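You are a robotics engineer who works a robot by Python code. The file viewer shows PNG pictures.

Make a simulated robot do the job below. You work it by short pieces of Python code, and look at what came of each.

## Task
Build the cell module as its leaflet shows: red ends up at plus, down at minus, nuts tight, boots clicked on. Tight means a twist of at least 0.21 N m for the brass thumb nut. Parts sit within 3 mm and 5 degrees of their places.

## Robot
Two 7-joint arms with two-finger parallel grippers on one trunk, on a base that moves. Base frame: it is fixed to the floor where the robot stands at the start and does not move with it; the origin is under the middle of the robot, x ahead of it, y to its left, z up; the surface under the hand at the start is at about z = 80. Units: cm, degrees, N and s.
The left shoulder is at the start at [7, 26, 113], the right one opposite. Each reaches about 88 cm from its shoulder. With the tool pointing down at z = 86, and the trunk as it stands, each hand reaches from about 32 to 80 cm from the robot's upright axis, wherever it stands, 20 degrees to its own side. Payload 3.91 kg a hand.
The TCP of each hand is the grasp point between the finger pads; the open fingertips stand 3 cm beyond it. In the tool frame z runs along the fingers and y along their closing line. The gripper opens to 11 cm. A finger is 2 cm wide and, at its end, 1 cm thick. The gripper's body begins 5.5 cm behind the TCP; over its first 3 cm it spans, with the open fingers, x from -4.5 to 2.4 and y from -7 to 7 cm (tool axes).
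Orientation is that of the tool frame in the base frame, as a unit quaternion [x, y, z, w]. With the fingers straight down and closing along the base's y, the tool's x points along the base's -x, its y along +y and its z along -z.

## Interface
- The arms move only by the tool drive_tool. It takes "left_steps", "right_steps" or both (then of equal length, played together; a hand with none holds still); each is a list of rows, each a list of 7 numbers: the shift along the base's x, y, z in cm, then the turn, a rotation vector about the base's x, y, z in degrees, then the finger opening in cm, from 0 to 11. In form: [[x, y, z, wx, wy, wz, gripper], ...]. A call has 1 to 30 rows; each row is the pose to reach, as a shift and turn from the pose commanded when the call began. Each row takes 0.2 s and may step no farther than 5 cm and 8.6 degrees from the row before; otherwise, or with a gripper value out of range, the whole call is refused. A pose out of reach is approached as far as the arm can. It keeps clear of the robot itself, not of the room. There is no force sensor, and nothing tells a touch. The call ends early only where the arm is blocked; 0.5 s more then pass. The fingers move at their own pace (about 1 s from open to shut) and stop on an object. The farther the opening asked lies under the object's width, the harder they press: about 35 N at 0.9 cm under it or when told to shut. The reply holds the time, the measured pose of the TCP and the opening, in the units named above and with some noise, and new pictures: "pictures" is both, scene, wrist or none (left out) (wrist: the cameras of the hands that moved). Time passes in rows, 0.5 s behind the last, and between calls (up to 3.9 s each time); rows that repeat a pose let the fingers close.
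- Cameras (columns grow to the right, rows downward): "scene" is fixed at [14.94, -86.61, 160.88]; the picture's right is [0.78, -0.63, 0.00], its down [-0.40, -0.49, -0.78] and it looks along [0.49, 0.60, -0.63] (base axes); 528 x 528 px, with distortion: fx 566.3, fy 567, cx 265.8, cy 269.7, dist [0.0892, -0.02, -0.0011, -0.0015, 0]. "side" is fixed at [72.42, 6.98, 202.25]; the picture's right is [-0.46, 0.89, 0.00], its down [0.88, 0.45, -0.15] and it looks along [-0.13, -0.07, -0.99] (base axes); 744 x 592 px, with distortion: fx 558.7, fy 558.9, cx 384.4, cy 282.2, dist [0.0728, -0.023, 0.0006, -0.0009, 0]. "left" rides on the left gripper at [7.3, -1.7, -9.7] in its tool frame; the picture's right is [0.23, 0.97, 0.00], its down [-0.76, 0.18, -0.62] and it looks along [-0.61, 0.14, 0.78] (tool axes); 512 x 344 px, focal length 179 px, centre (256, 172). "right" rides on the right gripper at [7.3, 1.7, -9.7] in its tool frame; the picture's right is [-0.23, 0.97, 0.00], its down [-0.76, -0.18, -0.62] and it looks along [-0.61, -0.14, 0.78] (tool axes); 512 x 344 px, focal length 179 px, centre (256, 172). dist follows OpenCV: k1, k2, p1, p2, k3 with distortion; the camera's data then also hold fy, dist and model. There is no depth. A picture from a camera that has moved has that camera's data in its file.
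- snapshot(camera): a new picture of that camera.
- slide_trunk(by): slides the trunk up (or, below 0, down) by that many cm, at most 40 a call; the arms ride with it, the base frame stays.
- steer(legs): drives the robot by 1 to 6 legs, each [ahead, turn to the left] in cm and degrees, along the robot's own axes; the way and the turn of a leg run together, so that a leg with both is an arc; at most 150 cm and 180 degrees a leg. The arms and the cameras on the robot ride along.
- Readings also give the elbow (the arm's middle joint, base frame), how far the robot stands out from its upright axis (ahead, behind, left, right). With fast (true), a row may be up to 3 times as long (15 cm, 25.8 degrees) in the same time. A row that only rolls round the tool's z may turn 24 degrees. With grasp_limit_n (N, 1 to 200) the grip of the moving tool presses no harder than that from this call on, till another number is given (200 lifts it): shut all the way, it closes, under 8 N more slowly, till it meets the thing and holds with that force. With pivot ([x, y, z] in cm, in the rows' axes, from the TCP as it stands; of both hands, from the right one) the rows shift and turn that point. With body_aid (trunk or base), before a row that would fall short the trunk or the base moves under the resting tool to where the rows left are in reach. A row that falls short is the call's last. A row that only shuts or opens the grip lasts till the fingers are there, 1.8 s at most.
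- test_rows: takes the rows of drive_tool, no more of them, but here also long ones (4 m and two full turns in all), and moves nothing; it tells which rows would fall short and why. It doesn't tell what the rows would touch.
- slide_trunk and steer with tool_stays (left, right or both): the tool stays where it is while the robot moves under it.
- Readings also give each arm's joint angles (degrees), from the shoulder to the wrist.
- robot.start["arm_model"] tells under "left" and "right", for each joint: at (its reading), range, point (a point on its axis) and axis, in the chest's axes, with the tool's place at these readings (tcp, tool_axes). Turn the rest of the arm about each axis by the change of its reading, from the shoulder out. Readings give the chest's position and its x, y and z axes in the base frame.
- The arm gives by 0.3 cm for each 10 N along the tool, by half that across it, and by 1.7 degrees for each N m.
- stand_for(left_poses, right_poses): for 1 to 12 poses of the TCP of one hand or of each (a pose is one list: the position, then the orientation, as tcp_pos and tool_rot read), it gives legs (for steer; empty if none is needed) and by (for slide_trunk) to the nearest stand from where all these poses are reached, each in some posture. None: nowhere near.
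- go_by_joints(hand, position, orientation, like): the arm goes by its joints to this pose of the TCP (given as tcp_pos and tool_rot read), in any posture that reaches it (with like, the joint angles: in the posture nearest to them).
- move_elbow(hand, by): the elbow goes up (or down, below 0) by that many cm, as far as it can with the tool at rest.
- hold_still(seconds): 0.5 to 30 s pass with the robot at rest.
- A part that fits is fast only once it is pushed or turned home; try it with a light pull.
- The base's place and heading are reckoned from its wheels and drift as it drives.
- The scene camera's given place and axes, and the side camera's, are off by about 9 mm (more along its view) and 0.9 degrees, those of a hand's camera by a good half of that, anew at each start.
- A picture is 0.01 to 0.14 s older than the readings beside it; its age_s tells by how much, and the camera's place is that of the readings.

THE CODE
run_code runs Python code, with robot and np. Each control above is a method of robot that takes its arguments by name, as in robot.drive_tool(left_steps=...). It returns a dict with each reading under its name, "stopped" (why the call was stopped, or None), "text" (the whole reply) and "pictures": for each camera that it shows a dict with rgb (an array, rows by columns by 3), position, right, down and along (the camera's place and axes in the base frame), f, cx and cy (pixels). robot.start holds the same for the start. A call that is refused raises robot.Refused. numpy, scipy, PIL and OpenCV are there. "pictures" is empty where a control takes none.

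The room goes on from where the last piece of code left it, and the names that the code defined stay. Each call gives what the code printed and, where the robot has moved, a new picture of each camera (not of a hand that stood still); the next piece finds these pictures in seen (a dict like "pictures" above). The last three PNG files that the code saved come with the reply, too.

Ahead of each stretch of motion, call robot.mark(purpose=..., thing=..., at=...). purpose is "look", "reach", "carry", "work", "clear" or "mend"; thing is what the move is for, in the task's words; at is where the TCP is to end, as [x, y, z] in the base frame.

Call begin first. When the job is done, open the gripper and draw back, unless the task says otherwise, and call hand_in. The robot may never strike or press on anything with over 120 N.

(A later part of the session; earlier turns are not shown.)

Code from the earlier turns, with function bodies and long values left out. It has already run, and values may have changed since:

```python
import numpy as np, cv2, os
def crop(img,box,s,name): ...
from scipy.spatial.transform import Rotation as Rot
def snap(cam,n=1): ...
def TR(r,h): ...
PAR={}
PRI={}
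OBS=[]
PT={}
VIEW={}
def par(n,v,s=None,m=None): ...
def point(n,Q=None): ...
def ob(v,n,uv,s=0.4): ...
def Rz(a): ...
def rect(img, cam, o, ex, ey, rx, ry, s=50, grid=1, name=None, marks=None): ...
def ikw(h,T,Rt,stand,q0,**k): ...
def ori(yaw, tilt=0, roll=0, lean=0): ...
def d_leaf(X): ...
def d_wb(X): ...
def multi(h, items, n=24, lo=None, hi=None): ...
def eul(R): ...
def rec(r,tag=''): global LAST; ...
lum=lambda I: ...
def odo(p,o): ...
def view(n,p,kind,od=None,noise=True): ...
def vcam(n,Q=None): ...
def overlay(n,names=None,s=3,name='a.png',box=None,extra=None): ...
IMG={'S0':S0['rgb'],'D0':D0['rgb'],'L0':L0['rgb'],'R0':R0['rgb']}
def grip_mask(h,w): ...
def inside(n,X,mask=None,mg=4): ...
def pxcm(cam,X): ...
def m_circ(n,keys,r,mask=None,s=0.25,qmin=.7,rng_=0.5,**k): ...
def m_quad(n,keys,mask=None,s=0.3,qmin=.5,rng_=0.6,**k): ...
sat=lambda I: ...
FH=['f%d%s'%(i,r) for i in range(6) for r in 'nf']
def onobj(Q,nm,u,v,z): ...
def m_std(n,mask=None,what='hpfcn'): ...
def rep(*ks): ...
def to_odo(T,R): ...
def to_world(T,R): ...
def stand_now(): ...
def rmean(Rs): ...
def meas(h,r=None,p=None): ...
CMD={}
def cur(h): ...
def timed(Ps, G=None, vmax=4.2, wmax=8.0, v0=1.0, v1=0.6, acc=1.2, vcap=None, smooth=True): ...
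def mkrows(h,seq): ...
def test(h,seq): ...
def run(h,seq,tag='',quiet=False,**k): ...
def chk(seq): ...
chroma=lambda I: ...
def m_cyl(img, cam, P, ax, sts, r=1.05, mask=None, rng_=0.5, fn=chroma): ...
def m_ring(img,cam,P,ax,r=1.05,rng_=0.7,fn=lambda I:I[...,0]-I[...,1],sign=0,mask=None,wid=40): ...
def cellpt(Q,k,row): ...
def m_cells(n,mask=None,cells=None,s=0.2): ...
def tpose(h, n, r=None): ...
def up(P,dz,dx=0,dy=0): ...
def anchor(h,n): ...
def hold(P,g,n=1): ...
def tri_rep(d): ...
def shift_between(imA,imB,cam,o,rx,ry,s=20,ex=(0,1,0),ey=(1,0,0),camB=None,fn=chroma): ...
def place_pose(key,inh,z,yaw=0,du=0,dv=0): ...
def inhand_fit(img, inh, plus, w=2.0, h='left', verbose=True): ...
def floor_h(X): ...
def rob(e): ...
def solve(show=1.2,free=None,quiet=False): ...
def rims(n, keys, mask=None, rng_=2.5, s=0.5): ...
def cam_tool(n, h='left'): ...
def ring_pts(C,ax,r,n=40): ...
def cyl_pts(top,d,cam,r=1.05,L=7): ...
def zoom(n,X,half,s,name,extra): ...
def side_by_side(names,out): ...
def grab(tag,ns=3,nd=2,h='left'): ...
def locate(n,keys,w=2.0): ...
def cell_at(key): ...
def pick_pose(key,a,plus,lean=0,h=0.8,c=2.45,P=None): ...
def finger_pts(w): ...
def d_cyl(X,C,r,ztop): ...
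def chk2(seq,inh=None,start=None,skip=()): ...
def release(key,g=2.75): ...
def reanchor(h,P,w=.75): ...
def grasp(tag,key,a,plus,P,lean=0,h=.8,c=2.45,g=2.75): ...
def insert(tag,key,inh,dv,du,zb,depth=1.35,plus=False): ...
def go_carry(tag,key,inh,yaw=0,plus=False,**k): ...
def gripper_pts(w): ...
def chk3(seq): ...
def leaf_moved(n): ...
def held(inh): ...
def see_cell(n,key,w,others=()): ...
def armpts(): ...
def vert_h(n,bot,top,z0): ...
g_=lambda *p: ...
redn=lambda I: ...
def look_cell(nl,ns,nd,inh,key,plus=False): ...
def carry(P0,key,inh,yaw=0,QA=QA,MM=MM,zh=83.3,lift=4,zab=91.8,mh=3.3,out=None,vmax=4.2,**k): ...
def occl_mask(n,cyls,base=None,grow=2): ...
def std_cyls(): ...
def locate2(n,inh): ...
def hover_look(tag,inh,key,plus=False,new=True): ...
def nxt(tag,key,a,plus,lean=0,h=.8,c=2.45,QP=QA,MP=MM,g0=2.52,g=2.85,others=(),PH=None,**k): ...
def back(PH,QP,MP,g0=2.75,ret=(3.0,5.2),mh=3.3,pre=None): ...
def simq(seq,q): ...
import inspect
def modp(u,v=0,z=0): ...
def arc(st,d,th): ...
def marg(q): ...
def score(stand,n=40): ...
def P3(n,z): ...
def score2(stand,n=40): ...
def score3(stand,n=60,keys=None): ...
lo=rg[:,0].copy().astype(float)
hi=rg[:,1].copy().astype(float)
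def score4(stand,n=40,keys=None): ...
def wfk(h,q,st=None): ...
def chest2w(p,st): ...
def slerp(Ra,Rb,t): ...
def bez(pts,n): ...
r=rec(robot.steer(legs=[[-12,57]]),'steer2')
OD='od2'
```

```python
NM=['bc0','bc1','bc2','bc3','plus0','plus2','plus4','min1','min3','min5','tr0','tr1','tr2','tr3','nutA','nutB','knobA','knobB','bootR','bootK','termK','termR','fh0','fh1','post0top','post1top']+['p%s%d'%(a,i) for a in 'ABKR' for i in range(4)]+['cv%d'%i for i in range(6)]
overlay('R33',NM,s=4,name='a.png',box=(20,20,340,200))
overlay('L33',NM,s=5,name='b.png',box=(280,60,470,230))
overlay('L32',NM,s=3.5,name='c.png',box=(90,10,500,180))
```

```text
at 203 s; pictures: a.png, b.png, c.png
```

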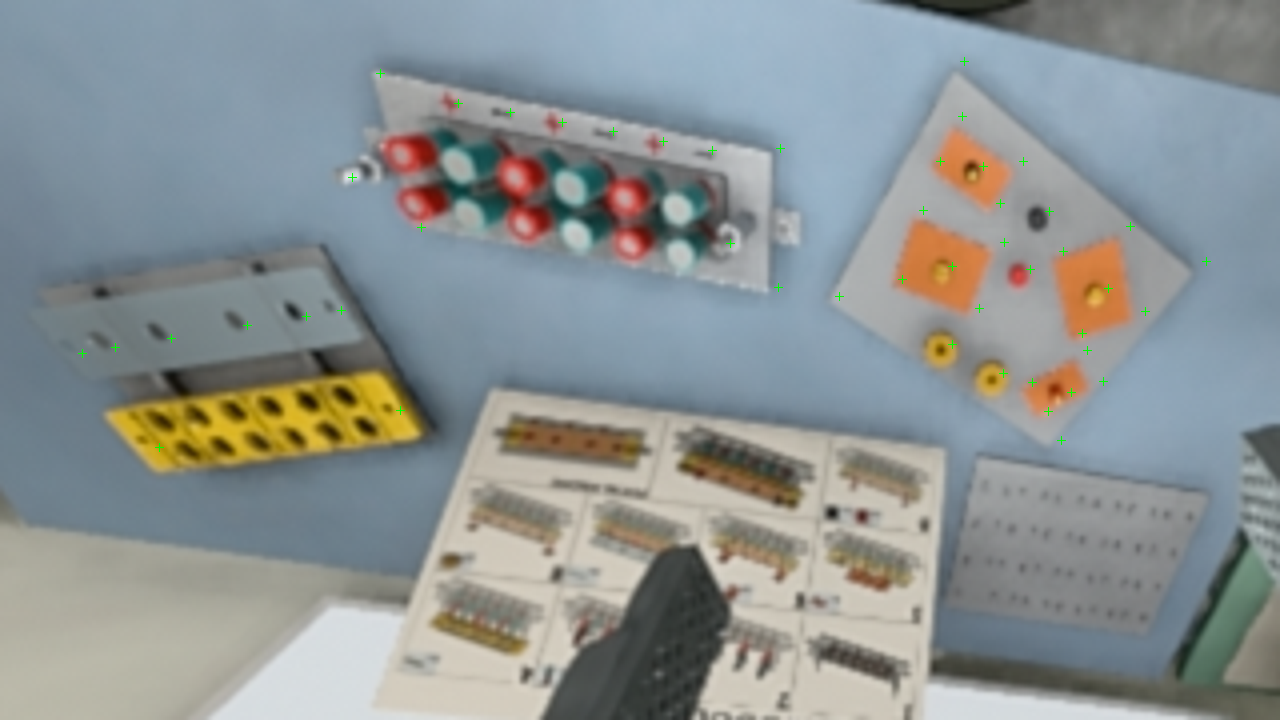

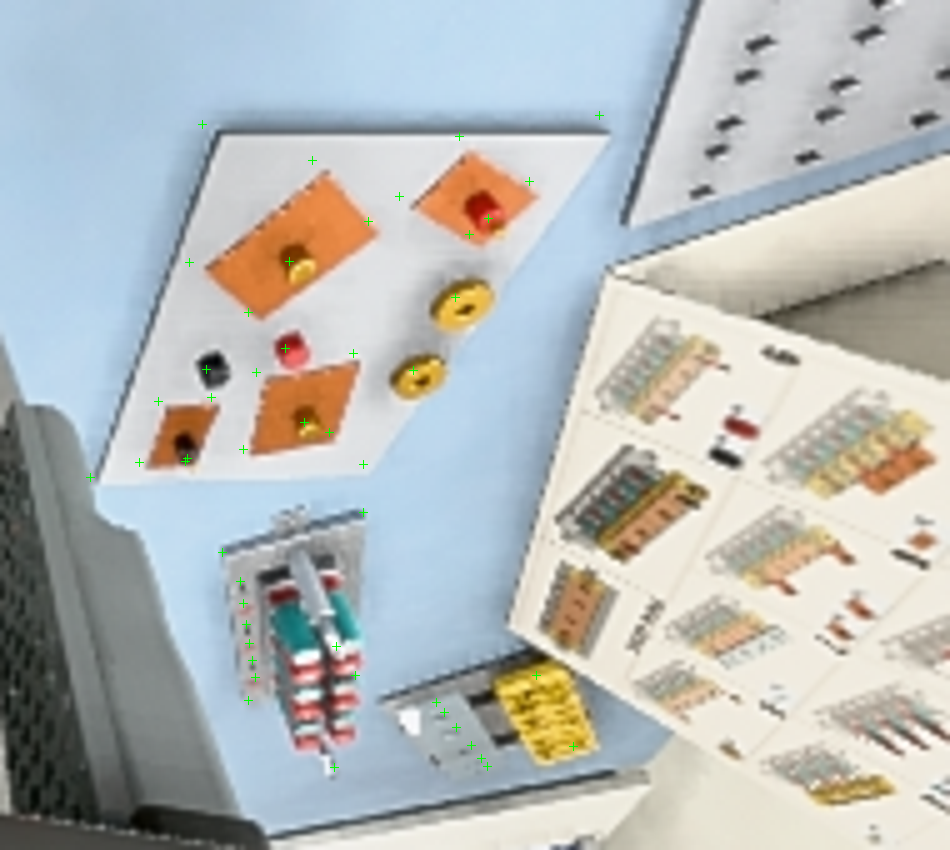

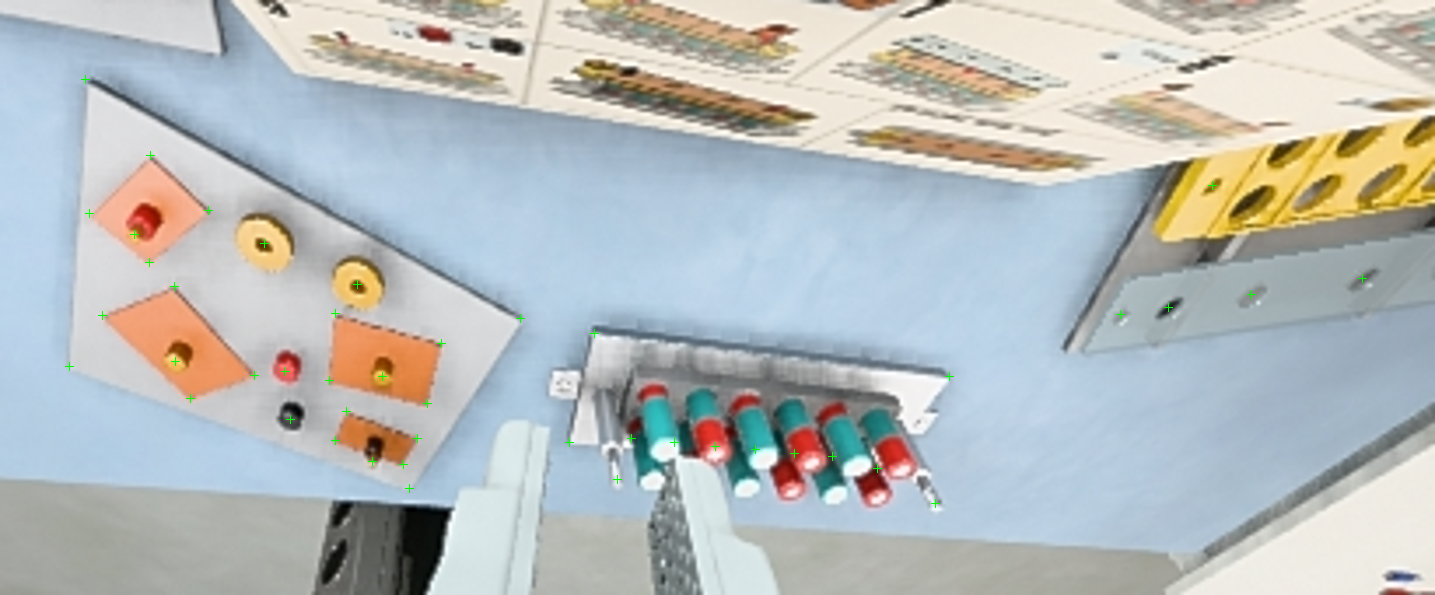

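```python
def obz(v,box,s,items,sd=.6):
    for n,(X,Y) in items.items(): ob(v,n,[box[0]+X/s-.5,box[1]+Y/s-.5],sd)
n0=len(OBS)
print({k:np.round(point(k),1).tolist() for k in ['bc0','bc1','bc2','bc3']})
obz('R33',(20,20),4,{'plus0':(450,102),'plus2':(553,123),'plus4':(654,144),'tr0':(957,71),'tr1':(830,302),'tr3':(1193,271),'tr2':(1049,446),'nutA':(940,350),'nutB':(991,380),'fh1':(388,407),'fh0':(140,440)})
obz('L33',(280,60),5,{'tr3':(218,133),'tr2':(611,133),'tr1':(370,474),'tr0':(101,485),'nutA':(420,381),'nutB':(464,309)})
solve(free=['od2','c_right','v_R33','v_L33']); rep('od2','c_right')
del OBS[n0:]
for n in ('R33','L33','L32'):
    for a in 'ABKR': print(n,a,m_quad(n,['p%s%d'%(a,i) for i in range(4)],fn=chroma,rng_=.5))
    print(n,'tr',m_quad(n,['tr%d'%i for i in range(4)],rng_=.7,s=.5))
print('R33 base',m_quad('R33',['bc%d'%i for i in range(4)],rng_=.6,s=.5))
obz('R33',(20,20),4,{'plus0':(450,102),'plus2':(553,123),'plus4':(654,144),'nutA':(940,350),'nutB':(991,380),'fh1':(388,407),'fh0':(140,440)},.5)
solve(); rep('od2','od1','c_right','c_left','base','frame','cover','zfr','zcv','zpl','ztr')
```

```text
{'bc0': [44.6, -29.7, 81.1], 'bc1': [54.4, -30.7, 81.1], 'bc2': [57.4, -3.0, 81.1], 'bc3': [47.6, -2.0, 81.1]}
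cost 25.1 n 243 R0:0.49 Rt:0.30 R2:0.31 R1:0.42 R33:0.46 L33:0.62
od2 [0.04 0.64 0.08] [0.07 0.08 0.12]
c_right [-0.34 -0.43 -0.31  0.19  0.11  0.14] [0.03 0.03 0.03 0.03 0.03 0.03]
R33 A ['pA0', 'pA1', 'pA2', 'pA3']
R33 B ['pB0', 'pB1', 'pB2', 'pB3']
R33 K ['pK0', 'pK1', 'pK2', 'pK3']
R33 R ['pR0', 'pR1', 'pR2', 'pR3']
R33 tr ['tr0', 'tr1', 'tr2', 'tr3']
L33 A ['pA0', 'pA1', 'pA2', 'pA3']
L33 B ['pB0', 'pB1', 'pB2', 'pB3']
L33 K ['pK0', 'pK1', 'pK2', 'pK3']
L33 R ['pR0', 'pR1', 'pR2', 'pR3']
L33 tr ['tr0', 'tr1', 'tr2', 'tr3']
L32 A ['pA0', 'pA1', 'pA2', 'pA3']
L32 B ['pB0', 'pB1', 'pB2', 'pB3']
L32 K ['pK0', 'pK1', 'pK2', 'pK3']
L32 R ['pR0', 'pR1', 'pR2', 'pR3']
L32 tr ['tr0', 'tr1', 'tr2', 'tr3']
R33 base ['bc0', 'bc3']
cost 643.1 n 2543 D0:0.40 S0:0.48 R0:0.52 L0:0.41 Rt:0.36 Lt:0.37 R2:0.31 L2:0.39 L1:0.45 R1:0.42 L3:0.35 L4:0.75 R33:0.47 L33:0.92 L32:0.51 rimL6:0.80 rimL7:0.59 rimL8:0.92 rimL11:0.82 rimL13:0.81 rimL15:0.70 rimL17:1.05 rimL19:0.80 rimL21:1.06 rimL23:1.34 rimL25:0.94 rimL27:0.73 rimL29:1.12 rimL31:1.32
S0 [('lf_tl', [1.6, -0.0])]
od2 [0.02 0.63 0.18] [0.07 0.07 0.08]
od1 [ 0.24 -0.14 -0.82] [0.05 0.05 0.05]
c_right [-0.34 -0.42 -0.33  0.19  0.1   0.18] [0.04 0.05 0.05 0.07 0.06 0.05]
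c_left [-0.27 -0.04  0.68  0.03  0.53  0.41] [0.02 0.03 0.04 0.05 0.05 0.03]
base [ 51.01 -16.34  -6.  ] [0.04 0.04 0.07]
frame [ 71.59 -49.11  11.65] [0.07 0.08 0.12]
cover [ 63.22 -50.82  11.61] [0.07 0.08 0.11]
zfr [83.14] [0.09]
zcv [82.56] [0.08]
zpl [80.97] [0.07]
ztr [80.61] [0.07]
at 203 s; pictures: none, as the robot has not moved
```

```python
for h in ('left','right'): CMD[h]=meas(h,LAST,VIEW[('L' if h=='left' else 'R')+'33'][0])
print(CMD['right'],stand_now())
f=PAR['frame']; FU=Rz(f[2])@[0,1,0]; FV=Rz(f[2])@[1,0,0]; FC=np.array([f[0],f[1],PAR['zfr'][0]])
rect(IMG['D33'],vcam('D33'),FC,FU,FV,(-16,16),(-14,5),s=40,name='a.png')
rect(IMG['S33'],vcam('S33'),FC,FU,FV,(-16,16),(-14,5),s=40,name='b.png')
crop(IMG['S33'],(275,320,480,485),6,'c.png')
```

```text
(array([ 47.74,  10.98, 134.32]), array([[-0.96, -0.29,  0.  ],
       [-0.29,  0.96, -0.  ],
       [-0.  , -0.  , -1.  ]])) (np.float64(8.996957139435796), np.float64(10.740867604994001), np.float64(17.201825039812935), np.float64(129.72999999999996))
at 203 s; pictures: a.png, b.png, c.png
```

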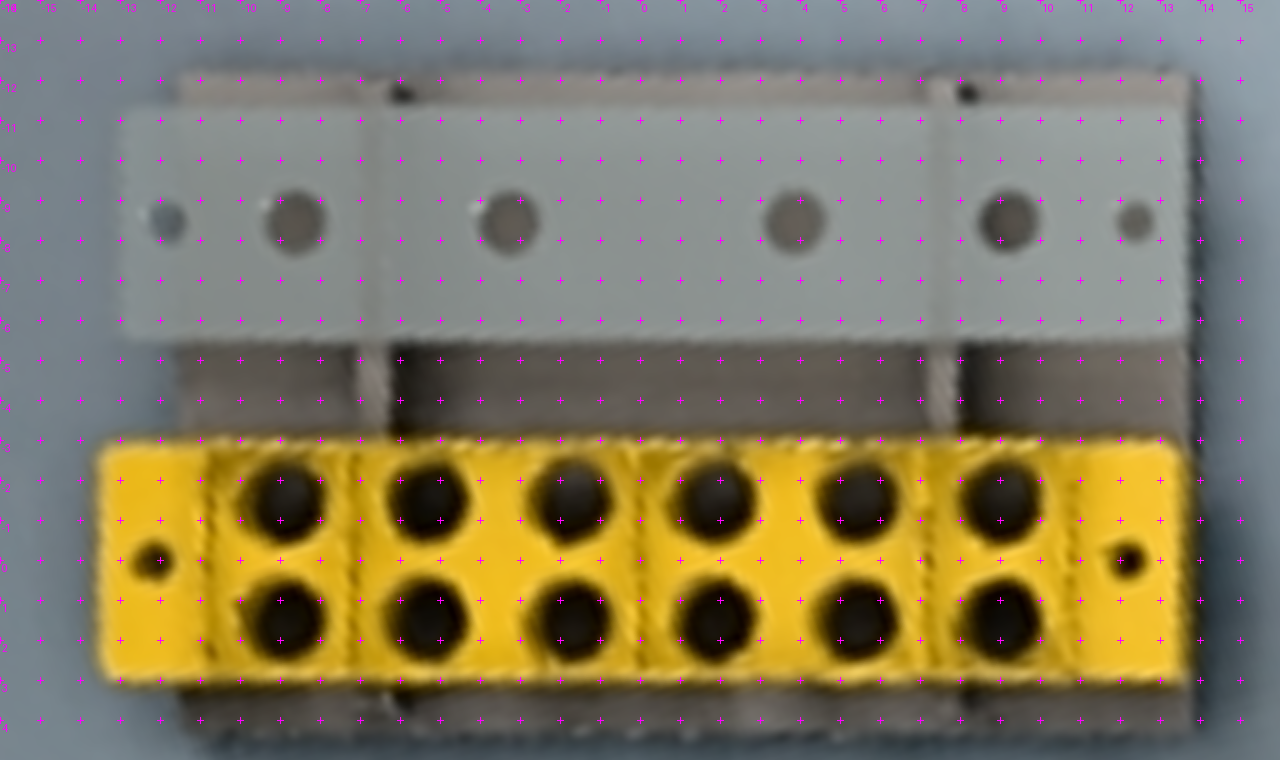

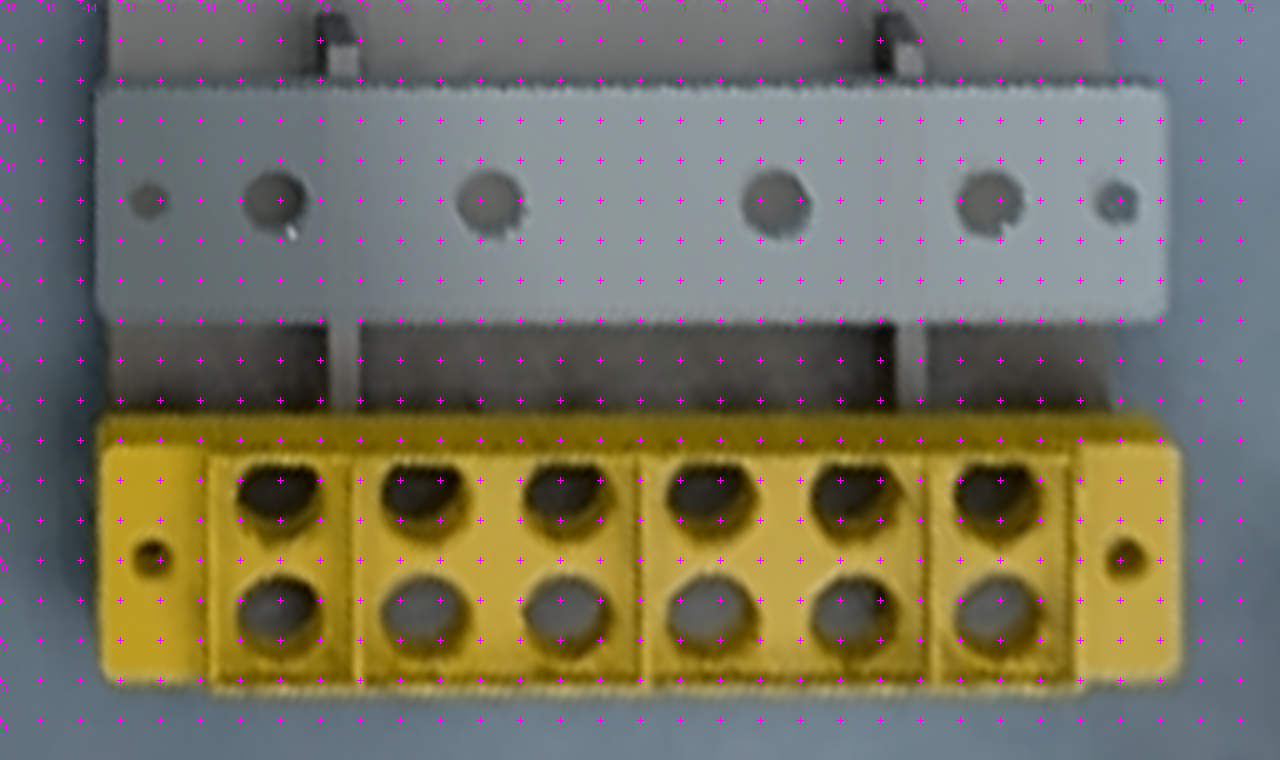

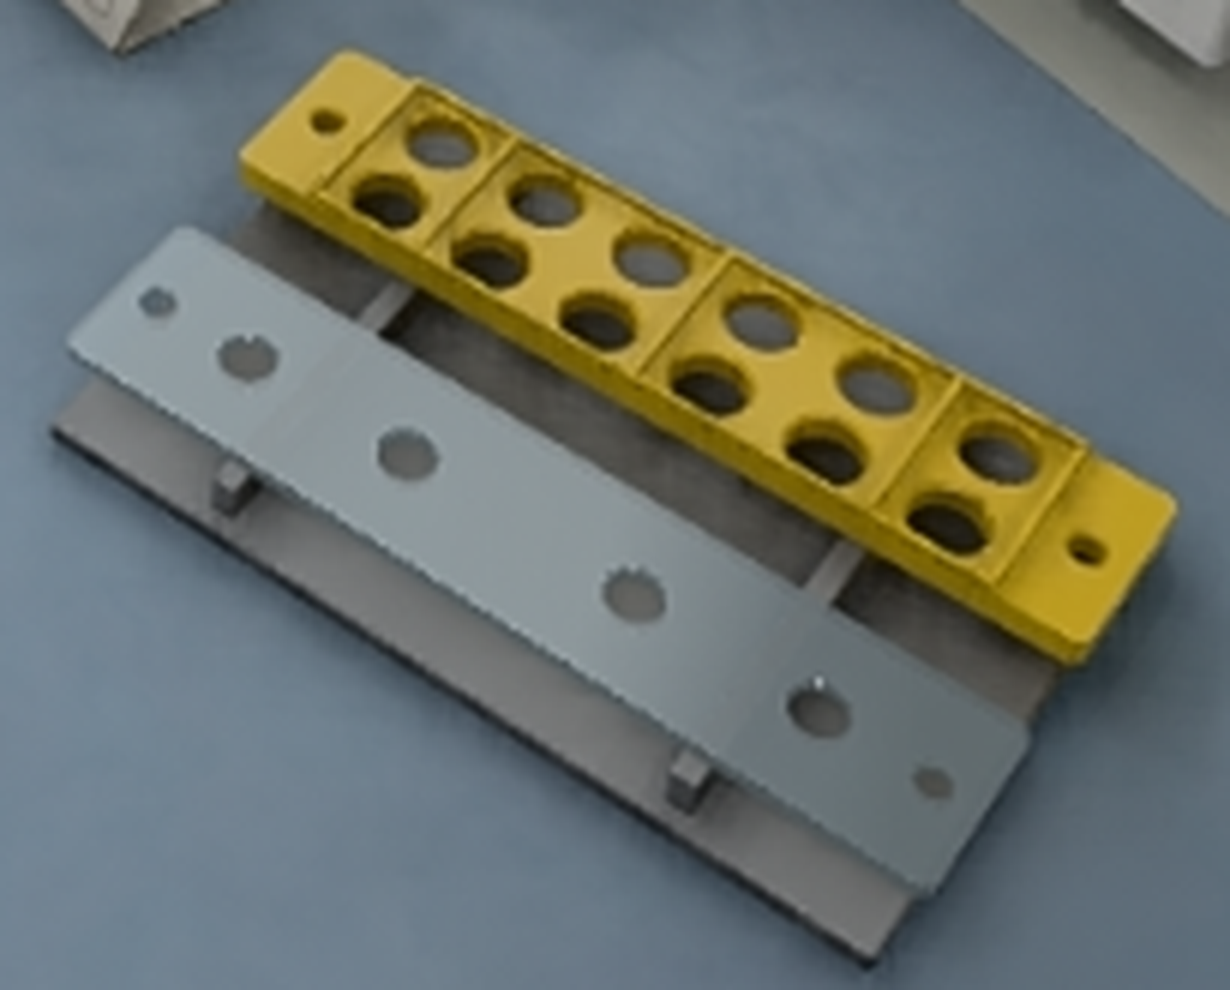

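```python
sn=stand_now(); qR=np.array(LAST['right_joint angles'])
def ikr(T,R,q0,**k): return ikw('right',np.array(T,float),R,stand_now(),np.array(q0,float),**k)
def fam(T,yaw,n=40):
    q=multi('right',[(np.array(T,float),ori(yaw),stand_now())],n=n,lo=lo,hi=hi)[0][0]
    q=q[(q[:,2]<-80)&(q[:,4]<0)] if len(q) else q
    if not len(q): return None
    return q[marg(q).argmax()]
for nm,T,ys in [('frame',[71.6,-49.1,84.6],(-78.4,101.6)),('frameH',[71.6,-49.1,90],(-78.4,101.6)),('cover',[63.2,-50.8,84.6],(-78.4,101.6)),('c',modp(0,0,89.2),(-96,84,-6,174)),('cH',modp(0,0,93),(-96,84)),('p0',modp(-12.2,0,92),(-96,84,-6,174)),('p1',modp(12.2,0,92),(-96,84,-6,174)),('knobA',P3('knobA',84),(-107,73,-17,163)),('knobB',P3('knobB',84),(-68,112,22,-158))]:
    for y in ys:
        q=fam(T,y); print(nm,y,None if q is None else np.round(q).astype(int))
```

```text
frame -78.4 [  66   52 -122   16  -53   41  168]
frame 101.6 [  67   53 -122   19  -53   40  -11]
frameH -78.4 [  79   62 -120   34  -61   29  167]
frameH 101.6 [  78   61 -118   33  -62   28  -15]
cover -78.4 [ 56  76 -91  54 -57  12 168]
cover 101.6 [  69   76 -112   57  -50   17   -6]
c -96 [  78   64 -112  129  -67  -24  -96]
c 84 [  85   63 -121  130  -62  -24   84]
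c -6 None
c 174 [  76   65 -108  129  -69  -24   -6]
cH -96 [ 102   60 -137  134  -58  -20  -91]
cH 84 [ 102   60 -137  134  -58  -20   89]
p0 -96 [  80   88 -109  127  -67  -17 -121]
p0 84 [  77   88 -106  127  -67  -17   59]
p0 -6 [  83   88 -112  127  -67  -17  149]
p0 174 [  79   88 -107  127  -67  -17  -31]
p1 -96 [  98   35 -134  130  -54  -18  -71]
p1 84 [  94   38 -127  129  -61  -18  109]
p1 -6 [  92   39 -123  129  -64  -18 -161]
p1 174 [  91   40 -122  129  -65  -18   19]
knobA -107 [  83   14 -123  101  -57  -13  -60]
knobA 73 [  81   15 -119  101  -60  -14  119]
knobA -17 [  83   14 -123  101  -57  -13 -150]
knobA 163 [  83   14 -122  101  -58  -13   30]
knobB -68 [  85   -6 -127   80  -53    1  -97]
knobB 112 [  80   -3 -118   78  -62   -4   77]
knobB 22 [  80   -3 -117   78  -62   -4  167]
knobB -158 [  80   -3 -116   77  -63   -5  -13]
at 203 s; pictures: none, as the robot has not moved
```

```python
def rows_of(h,seq):
    T0,R0=CMD[h]; rows=[]; prev=np.zeros(3)
    for T,R,g in seq:
        To,Ro=to_odo(np.array(T,float),R); rv=Rot.from_matrix(Ro@R0.T).as_rotvec(); a=np.linalg.norm(rv)
        if a>1e-6:
            c=[rv/a*(a+2*np.pi*k) for k in (-1,0,1)]; rv=min(c,key=lambda x:np.linalg.norm(x-prev))
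        prev=rv; rows.append([float(x) for x in np.r_[To-T0,np.degrees(rv),g]])
    return rows
def test2(h,seq):
    r=robot.test_rows(**{h+'_steps':rows_of(h,seq)}); return r['text']
def run2(h,seq,tag='',**k):
    rows=rows_of(h,seq); r=rec(robot.drive_tool(**{h+'_steps':rows},**k),tag)
    Tc,Rc=to_odo(np.array(seq[-1][0],float),seq[-1][1]); Tm,Rm=TR(r,h)
    print(tag,'t',r['time_s'],'n',len(rows),'err',np.round(Tm-Tc,2),np.round(np.degrees(Rot.from_matrix(Rm@Rc.T).as_rotvec()),2),'grip',r[h+'_grip_width'],'q',np.round(r[h+'_joint angles']).astype(int).tolist(),'chest z',r['chest position'][2])
    if r['stopped']:
        print('STOPPED',r['stopped']); print(r['text']); CMD[h]=(Tm,Rm); raise RuntimeError('stopped')
    CMD[h]=(Tc,Rc); return r
def rpts(w):
    p=gripper_pts(w).copy(); p[:,1]*=-1; return p
def simr(seq,q=None,show=True):
    q=np.array(LAST['right_joint angles']) if q is None else q; out=[]; st=stand_now()
    for T,R,g in seq:
        q,e=ikw('right',np.array(T,float),R,st,q,mg=0); _,_,Pp=wfk('right',q); G=T+rpts(g)@R.T
        fa=np.r_[Pp[3:],[Pp[3]*(1-t)+Pp[4]*t for t in (.3,.5,.7,.85)]]
        out.append((q.copy(),e,d_leaf(G).min(),d_leaf(fa).min(),min(d_wb(G).min(),d_wb(fa).min())))
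    Q=np.array([o[0] for o in out])
    if show: print('q end',np.round(q),'min',np.round(Q.min(0)),'max',np.round(Q.max(0)),'err %.2f hand-leaf %.1f arm-leaf %.1f wb %.1f'%(max(o[1] for o in out),min(o[2] for o in out),min(o[3] for o in out),min(o[4] for o in out)))
    return Q
def arclen(B,s):
    d=np.r_[0,np.cumsum(np.linalg.norm(np.diff(B,axis=0),axis=1))]
    return np.stack([np.interp(np.array(s)*d[-1],d,B[:,i]) for i in range(3)],1),d[-1]
P0=cur('right'); y0=np.degrees(np.arctan2(-P0[1][1,0],-P0[1][0,0])); print(P0[0],y0)
f=PAR['frame']; YF=f[2]+90-360; FH_=np.array([f[0],f[1],92.5])
B=bez([P0[0],[54,-10,126],[62,-45,112],FH_+[-.8,-.3,2.5]],200)
s=np.linspace(0,1,31)[1:]; e=s*s*(3-2*s)*.6+.4*s
X,L=arclen(B,e); ys=y0-8.5*np.arange(1,31)
seq=[(X[i],ori(ys[i]),11-(11-7.8)*s[i]) for i in range(30)]
print(L,np.linalg.norm(np.diff(X,axis=0),axis=1).max(),ys[-1],YF)
Q=simr(seq); print(np.round(Q[::3])); print(test2('right',seq))
```

```text
[ 47.72  11.6  134.32] 17.252989807528724
78.13122104914194 3.382159475383611 -237.74701019247127 -258.35119136151076
q end [  99.   66. -140.   49.  -58.   29.  -26.] min [  99.   20. -147.   49.  -84.   10. -163.] max [160.  79. -90. 133. -58.  49. -26.] err 3.63 hand-leaf 14.0 arm-leaf 22.6 wb 13.6
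[[ 139.   20.  -90.  116.  -84.   49. -163.]
 [ 138.   28.  -91.  122.  -84.   47. -139.]
 [ 139.   38.  -96.  129.  -84.   45. -119.]
 [ 144.   49. -109.  133.  -84.   40. -105.]
 [ 153.   59. -131.  131.  -84.   32.  -97.]
 [ 157.   66. -147.  122.  -84.   22.  -89.]
 [ 146.   73. -147.  103.  -84.   14.  -85.]
 [ 141.   78. -147.   87.  -84.   10.  -79.]
 [ 127.   75. -147.   72.  -73.   15.  -64.]
 [ 108.   70. -144.   57.  -62.   24.  -41.]]
right hand would fall short: row 16, 17, 18, 19, 20, 21, 22, 23, 24, 25, 26, 27, 28, 29, 30 (row 16: joint 3, 5 at its end (1 is at the shoulder); short by 3.3 cm and 8.0 degrees; another posture of the arm reaches the last pose; with body_aid the robot looks for a place from which the rows are in reach)
at 203 s; pictures: scene, side
```

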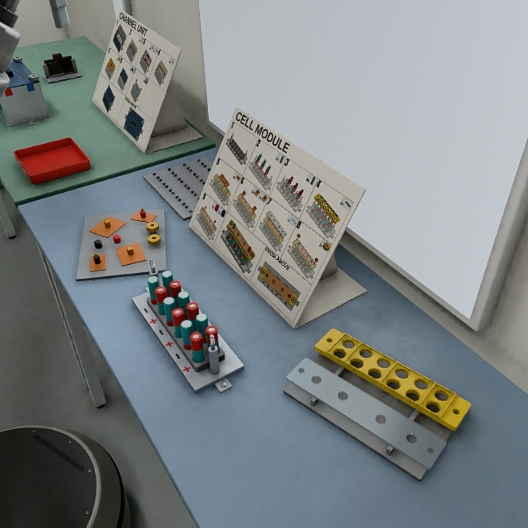

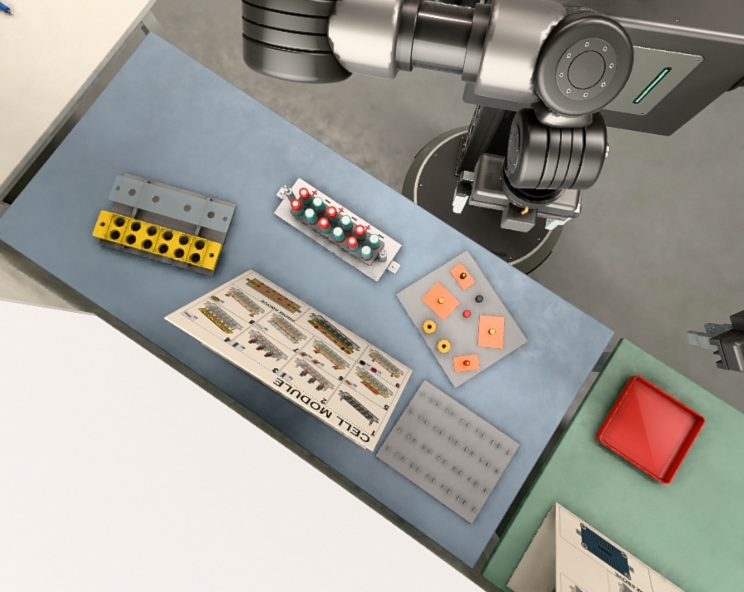

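```python
def resample(Ps,G,n=None,vmax=4.6,wmax=8.45):
    T=np.array([p[0] for p in Ps]); dl=np.linalg.norm(np.diff(T,axis=0),axis=1)
    da=np.array([np.degrees(Rot.from_matrix(Ps[i+1][1]@Ps[i][1].T).magnitude()) for i in range(len(Ps)-1)])
    c=np.r_[0,np.cumsum(np.maximum(dl/vmax,da/wmax))]; N=n or int(np.ceil(c[-1])); out=[]
    for t in np.linspace(0,c[-1],N+1)[1:]:
        i=min(np.searchsorted(c,t,side='right')-1,len(Ps)-2); a=(t-c[i])/(c[i+1]-c[i])
        out.append((T[i]*(1-a)+T[i+1]*a,slerp(Ps[i][1],Ps[i+1][1],a),G[i]*(1-a)+G[i+1]*a))
    return out,c[-1]
PHf=(np.array([f[0],f[1],89.5]),ori(YF)); qg,e=ikr(*PHf,[79,62,-120,34,-61,29,-15]); print(np.round(qg),e)
Ps=[]; ss=np.linspace(0,1,60)
Ta,Ra,_=wfk('right',qR); dT=P0[0]-Ta; dR=P0[1]@Ra.T
for s in ss:
    w=np.array([s,s**.85,s,s**1.7,s,s,s]); q=qR+(qg-qR)*w; T,R,_=wfk('right',q); Ps.append((T+dT*(1-s),slerp(np.eye(3),dR,1-s)@R))
seq,c=resample(Ps,11-3.2*ss); print(len(seq),c)
for T,R,g in seq[::3]+seq[-1:]: print(np.round(T,1),np.round(R[:,2],2),'leaf %.1f wb %.1f'%(d_leaf(T+rpts(g)@R.T).min(),d_wb(T+rpts(g)@R.T).min()))
Q=simr(seq); print(test2('right',seq[:30]))
```

```text
[  78.   61. -119.   33.  -60.   29.  -13.] 0.0
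34 33.184689559700715
[ 49.1  11.  133.3] [-0.04  0.03 -1.  ] leaf 41.8 wb 42.9
[ 52.8   9.9 130.1] [-0.15  0.1  -0.98] leaf 37.8 wb 37.5
[ 56.7   8.8 126.7] [-0.24  0.18 -0.95] leaf 30.8 wb 32.3
[ 60.8   7.3 122.9] [-0.29  0.27 -0.92] leaf 23.9 wb 26.7
[ 65.    5.  118.7] [-0.3   0.34 -0.89] leaf 17.6 wb 22.3
[ 69.    1.5 113.9] [-0.28  0.4  -0.87] leaf 11.6 wb 17.3
[ 72.6  -3.5 108.8] [-0.24  0.43 -0.87] leaf 6.2 wb 11.0
[ 75.3  -9.9 103.4] [-0.18  0.43 -0.88] leaf 2.1 wb 7.3
[ 76.8 -17.9  98.3] [-0.11  0.39 -0.91] leaf 0.5 wb 6.3
[ 76.8 -27.3  93.8] [-0.05  0.3  -0.95] leaf 0.2 wb 7.2
[ 75.  -37.8  90.7] [-0.01  0.17 -0.99] leaf 4.1 wb 10.9
[ 71.6 -49.1  89.5] [ 0.  0. -1.] leaf 15.1 wb 13.4
[ 71.6 -49.1  89.5] [ 0.  0. -1.] leaf 15.1 wb 13.4
q end [  73.   58. -106.   22.  -68.   24.  -24.] min [  73.   21. -106.   22.  -84.   23. -166.] max [137.  58. -90. 114. -68.  48. -24.] err 0.00 hand-leaf 0.2 arm-leaf 5.1 wb 6.3
every row is in reach
at 203 s; pictures: scene, side
```

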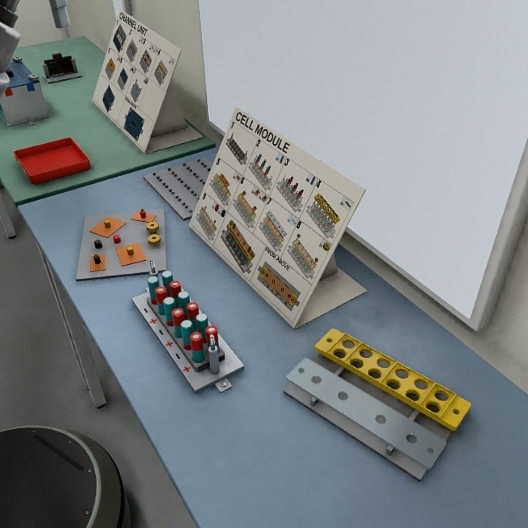

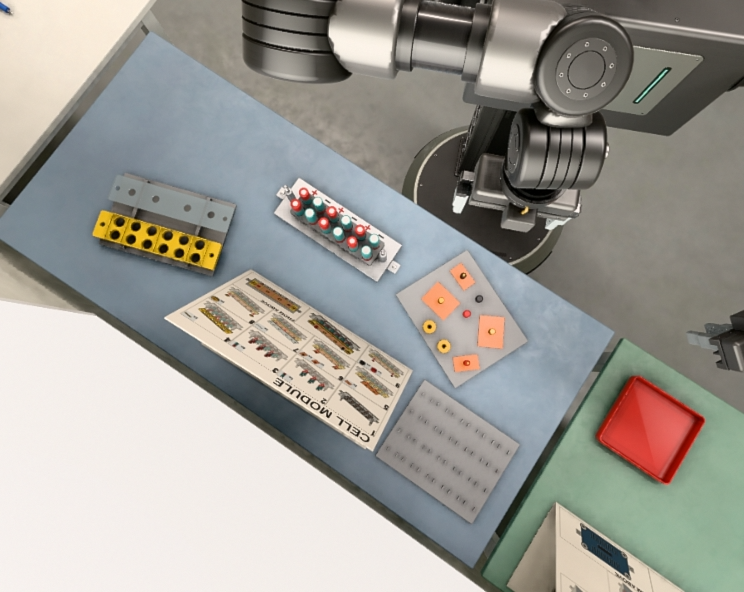

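```python
def tilted(yaw,tx,ty):
    z=np.array([tx,ty,-1.]); z/=np.linalg.norm(z); ax=np.cross([0,0,-1.],z); a=np.arcsin(np.linalg.norm(ax))
    return (Rot.from_rotvec(ax/np.linalg.norm(ax)*a).as_matrix() if a>1e-9 else np.eye(3))@ori(yaw)
PGf=(np.array([f[0],f[1],84.6]),ori(YF))
B=bez([P0[0],[57,2,118],[60,-46,104],[f[0]-.3,f[1],97],PHf[0]],200)
ss=np.linspace(0,1,80); e=np.interp(ss,[0,.1,.5,.8,.9,1],[0,.06,.56,.885,.955,1]); X,L=arclen(B,e)
Ps=[]
for s,x in zip(ss,X):
    bump=np.sin(np.pi*min(1,s/.88))**1.5 if s<.88 else 0
    Ps.append((x,tilted(y0+(YF-y0)*s,-.15*bump,.33*bump)))
Ps[0]=P0
seq,c=resample(Ps,11-3.3*ss); print(len(seq),c)
for T,R,g in seq[::3]+seq[-1:]: print(np.round(T,1),np.round(R[:,2],2),'leaf %.1f wb %.1f'%(d_leaf(T+rpts(g)@R.T).min(),d_wb(T+rpts(g)@R.T).min()))
Q=simr(seq+[PGf+(7.7,)]); print(np.round(Q[::3])); print(test2('right',seq[:30])); print(test2('right',seq[1::2]+[PGf+(7.7,)]))
```

```text
34 33.07157017390666
[ 48.3  10.9 133.2] [-0.01  0.01 -1.  ] leaf 42.4 wb 44.0
[ 50.3   7.7 129.6] [-0.04  0.09 -1.  ] leaf 39.2 wb 41.4
[ 52.9   1.  124.4] [-0.08  0.18 -0.98] leaf 32.2 wb 37.2
[ 55.1  -6.3 119.9] [-0.12  0.25 -0.96] leaf 26.3 wb 32.9
[ 57.1 -14.  115.7] [-0.14  0.3  -0.94] leaf 21.4 wb 29.9
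[ 59.2 -21.9 111.6] [-0.14  0.31 -0.94] leaf 17.2 wb 26.3
[ 61.3 -29.  108. ] [-0.12  0.27 -0.95] leaf 14.0 wb 20.9
[ 63.5 -35.6 104.4] [-0.09  0.2  -0.97] leaf 13.4 wb 17.3
[ 66.  -41.7 100.6] [-0.05  0.11 -0.99] leaf 11.5 wb 15.2
[ 68.8 -46.6  96.4] [-0.01  0.03 -1.  ] leaf 12.8 wb 13.5
[ 70.8 -48.7  92.6] [ 0.  0. -1.] leaf 14.3 wb 14.0
[ 71.6 -49.1  89.5] [ 0.  0. -1.] leaf 15.1 wb 13.3
[ 71.6 -49.1  89.5] [ 0.  0. -1.] leaf 15.1 wb 13.3
q end [  70.   56. -128.   28.  -47.   38.   -3.] min [  70.   20. -139.   28.  -84.   19. -163.] max [137.  80. -88. 131. -47.  47.  -3.] err 0.00 hand-leaf 11.5 arm-leaf 18.8 wb 13.3
[[ 137.   20.  -89.  116.  -84.   47. -163.]
 [ 131.   29.  -88.  123.  -81.   42. -138.]
 [ 125.   44.  -90.  130.  -80.   36. -121.]
 [ 120.   59.  -94.  130.  -81.   33. -113.]
 [ 118.   71. -100.  124.  -84.   30. -108.]
 [ 128.   78. -120.  113.  -84.   27. -104.]
 [ 133.   79. -133.  101.  -84.   24.  -96.]
 [ 128.   79. -137.   88.  -82.   20.  -85.]
 [ 120.   76. -139.   75.  -74.   19.  -71.]
 [ 107.   71. -138.   61.  -64.   22.  -52.]
 [  92.   66. -134.   48.  -57.   27.  -29.]
 [  81.   62. -128.   37.  -55.   31.   -7.]]
every row is in reach
every row is in reach
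at 203 s; pictures: scene, side
```

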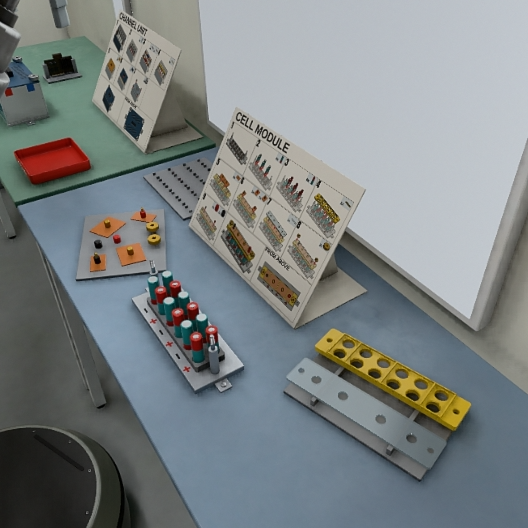

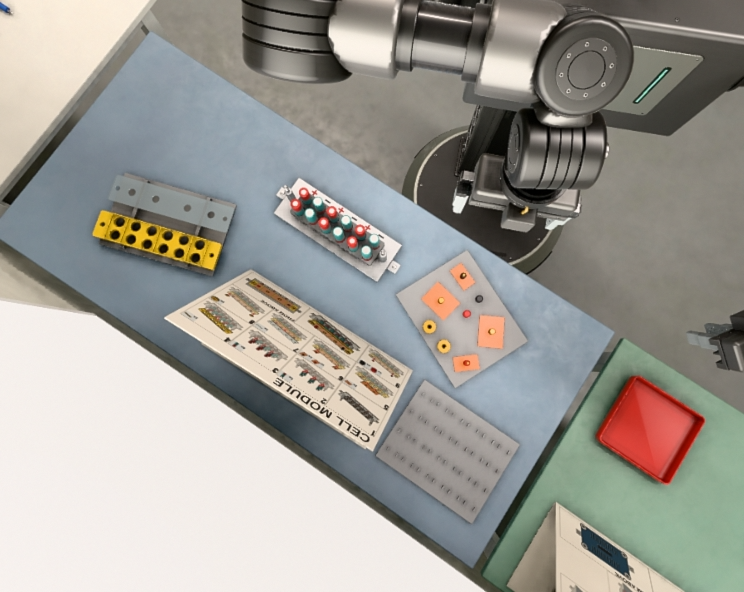

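```python
robot.mark(purpose='reach',thing='yellow frame',at=[float(x) for x in to_odo(*PGf)[0]])
REST=seq[30:]
run2('right',seq[:30],'to frame')
grab('34',3,3,'right')
overlay('R34',['fh0','fh1']+['f%d%s'%(i,a) for i in range(6) for a in 'nf']+['cv%d'%i for i in range(6)],s=2.6,name='a.png')
```

```text
to frame t 210.0 n 30 err [-0.14  0.04  0.06] [-0.09  0.14 -0.4 ] grip 8.12 q [91, 69, -124, 50, -64, 21, -41] chest z 129.94
at 210 s; pictures: scene, right, side, a.png
```

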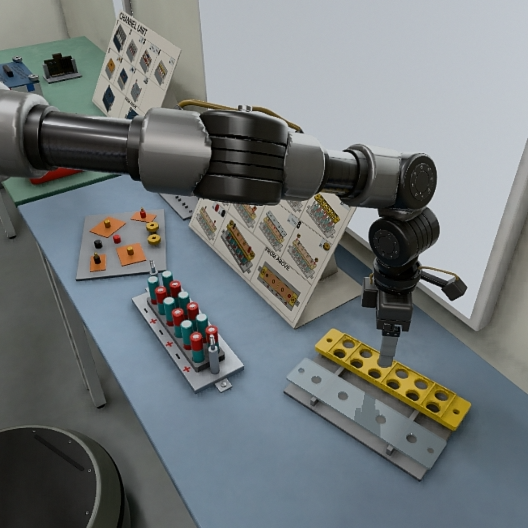

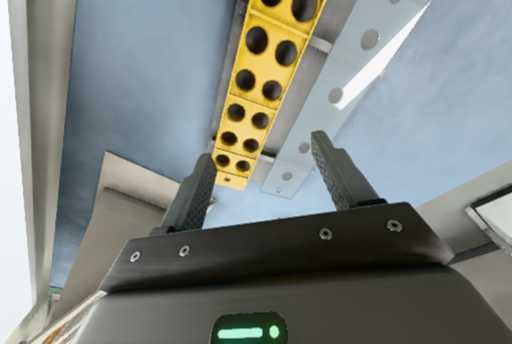

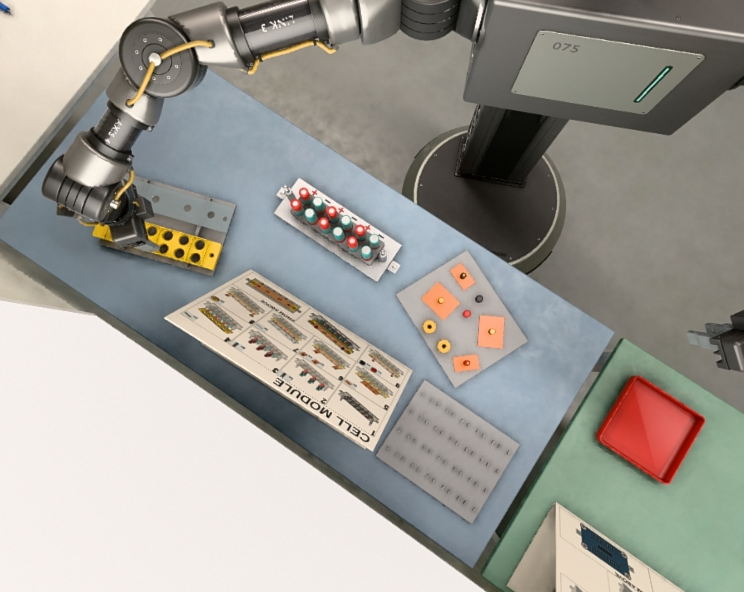

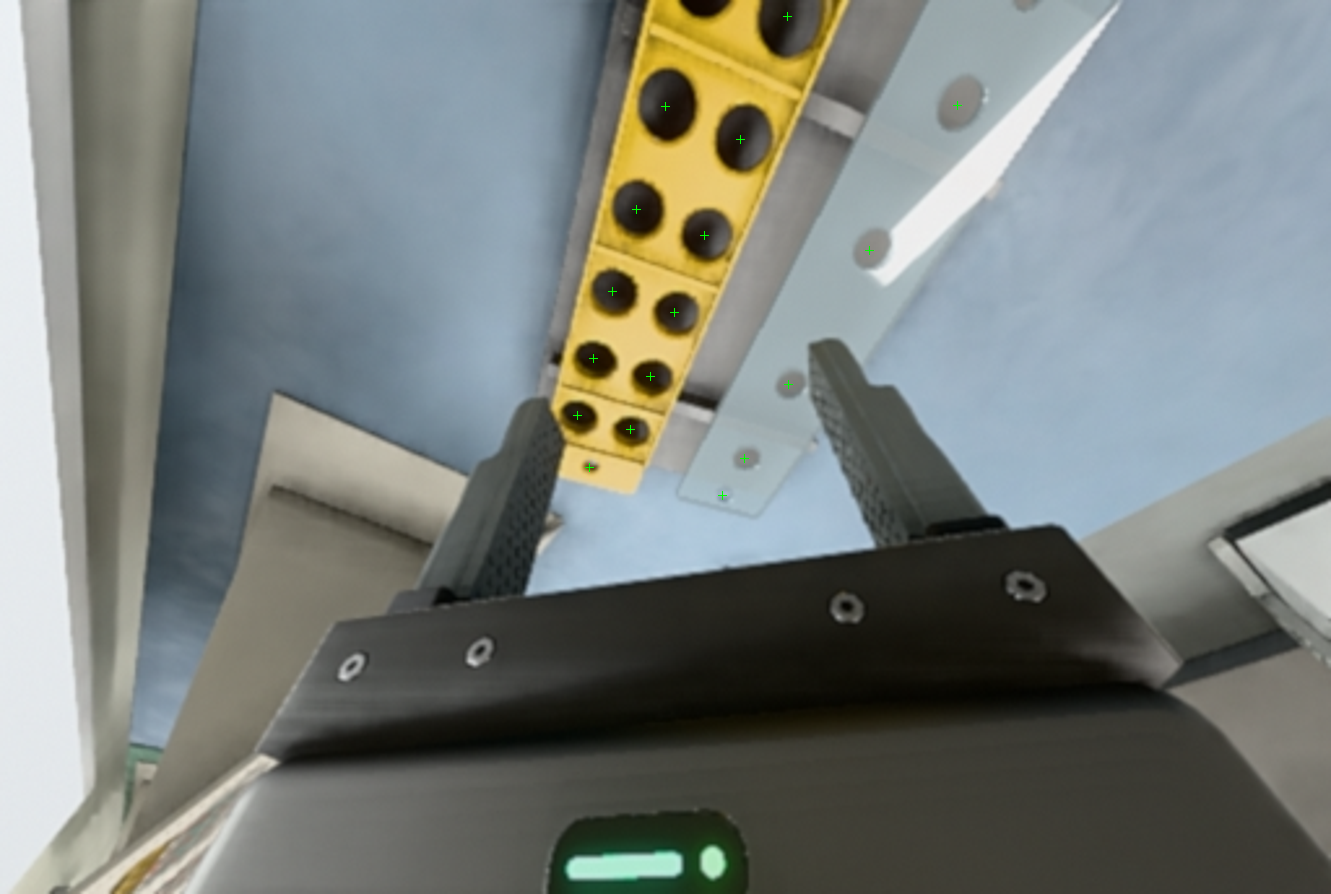

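```python
print(FH); 
m_std('R34',grip_mask('right',8.1),'fc')
solve(); rep('od2','c_right','frame','cover','zfr','zfh','zcv','v_R34')
f=PAR['frame']; FU=Rz(f[2])@[0,1,0]; FV=Rz(f[2])@[1,0,0]; FC=np.array([f[0],f[1],PAR['zfr'][0]])
rect(IMG['R34'],vcam('R34'),FC,FU,FV,(-12,15),(-13,5),s=48,name='a.png',marks=[(u,v,1.1) for u in (-9,-5.4,-1.8,1.8,5.4,9) for v in (-1.5,1.5)])
```

```text
['f0n', 'f0f', 'f1n', 'f1f', 'f2n', 'f2f', 'f3n', 'f3f', 'f4n', 'f4f', 'f5n', 'f5f']
R34 [('f1n', np.float64(1.03)), ('f1f', np.float64(1.05)), ('f2n', np.float64(1.0)), ('f2f', np.float64(1.01)), ('f3n', np.float64(0.96)), ('f3f', np.float64(0.97)), ('f4n', np.float64(0.92)), ('f4f', np.float64(0.93)), ('cv1', np.float64(0.81)), ('cv2', np.float64(0.82)), ('cv4', np.float64(0.81))]
cost 645.3 n 2571 D0:0.40 S0:0.48 R0:0.52 L0:0.40 Rt:0.32 Lt:0.37 R2:0.31 L2:0.39 L1:0.45 R1:0.42 L3:0.35 L4:0.76 R33:0.48 L33:0.92 L32:0.51 R34:0.37 rimL6:0.80 rimL7:0.59 rimL8:0.92 rimL11:0.82 rimL13:0.81 rimL15:0.70 rimL17:1.05 rimL19:0.80 rimL21:1.06 rimL23:1.35 rimL25:0.94 rimL27:0.73 rimL29:1.12 rimL31:1.33
S0 [('lf_tl', [1.6, 0.0])]
od2 [0.04 0.65 0.18] [0.05 0.05 0.06]
c_right [-0.34 -0.42 -0.33  0.18  0.12  0.17] [0.03 0.05 0.05 0.06 0.05 0.05]
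frame [ 71.58 -49.13  11.65] [0.05 0.05 0.11]
cover [ 63.21 -50.85  11.61] [0.06 0.05 0.1 ]
zfr [83.14] [0.07]
zfh [82.9] [0.07]
zcv [82.55] [0.06]
v_R34 [-0.01 -0.    0.01 -0.    0.02 -0.01] [0.04 0.04 0.04 0.06 0.06 0.06]
at 210 s; pictures: a.png
```

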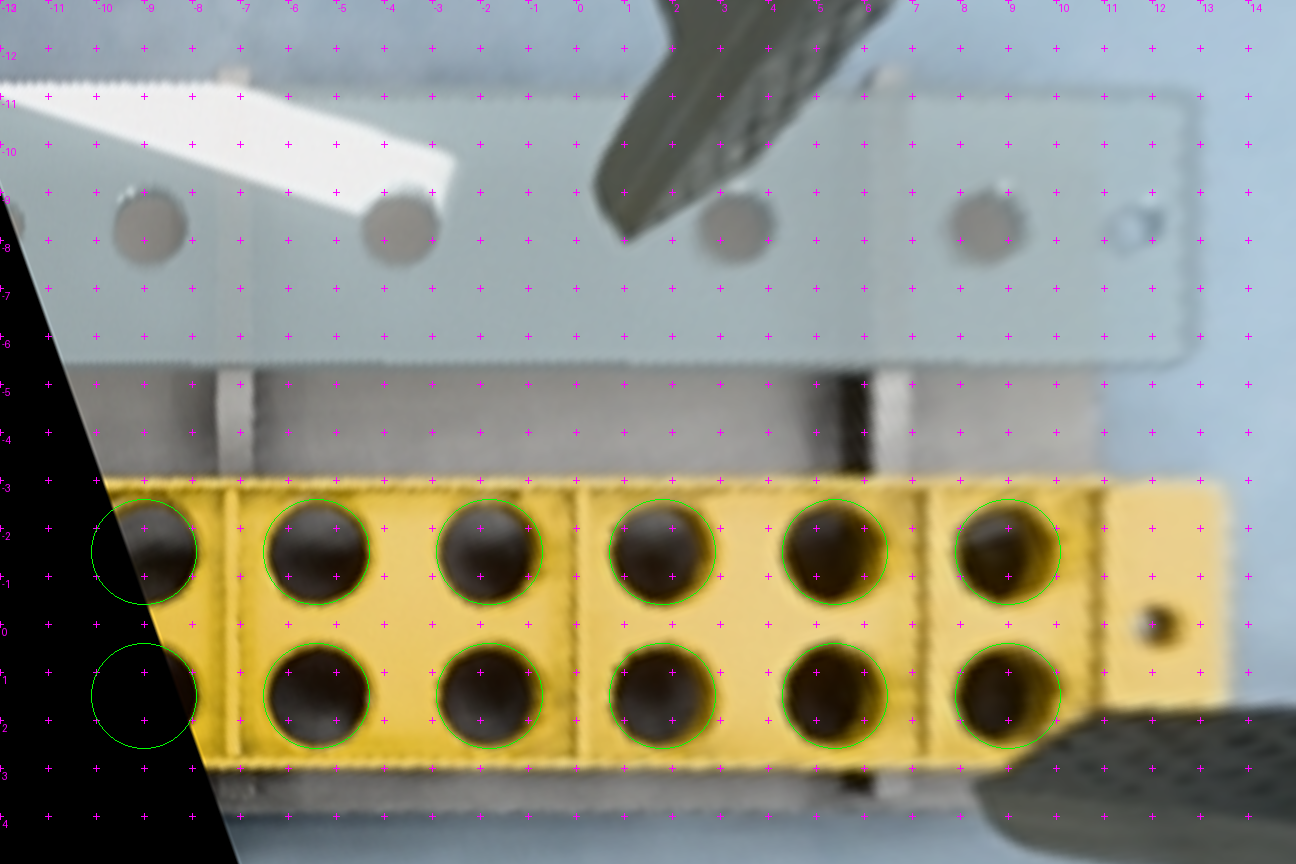

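```python
YF=f[2]+90; PGf=(np.array([f[0],f[1],84.62]),ori(YF)); P0=cur('right')
a=[(P0[0]*(1-t)+(PGf[0]+[0,0,3.2])*t+(PGf[0]-P0[0])*[1,1,0]*(t*(1-t)),slerp(P0[1],PGf[1],t),8.1-.7*t) for t in (.25,.5,.75,1)]
seq=a+[(PGf[0]+[0,0,dz],PGf[1],7.4) for dz in (1.7,.6,0)]
print(test2('right',seq))
run2('right',seq,'down to frame')
grab('35',2,0,'right')
T,R=tpose('right','R35'); print('tool',T-PGf[0],np.degrees(Rot.from_matrix(R@PGf[1].T).as_rotvec()))
overlay('R35',FH,s=2.6,name='a.png')
```

```text
every row is in reach
down to frame t 211.8 n 7 err [-0.25  0.11  0.11] [0.16 0.02 0.13] grip 7.41 q [67, 54, -122, 20, -52, 39, -10] chest z 129.94
tool [-0.21  0.09  0.1 ] [0.21 0.01 0.17]
at 212 s; pictures: scene, right, side, a.png
```

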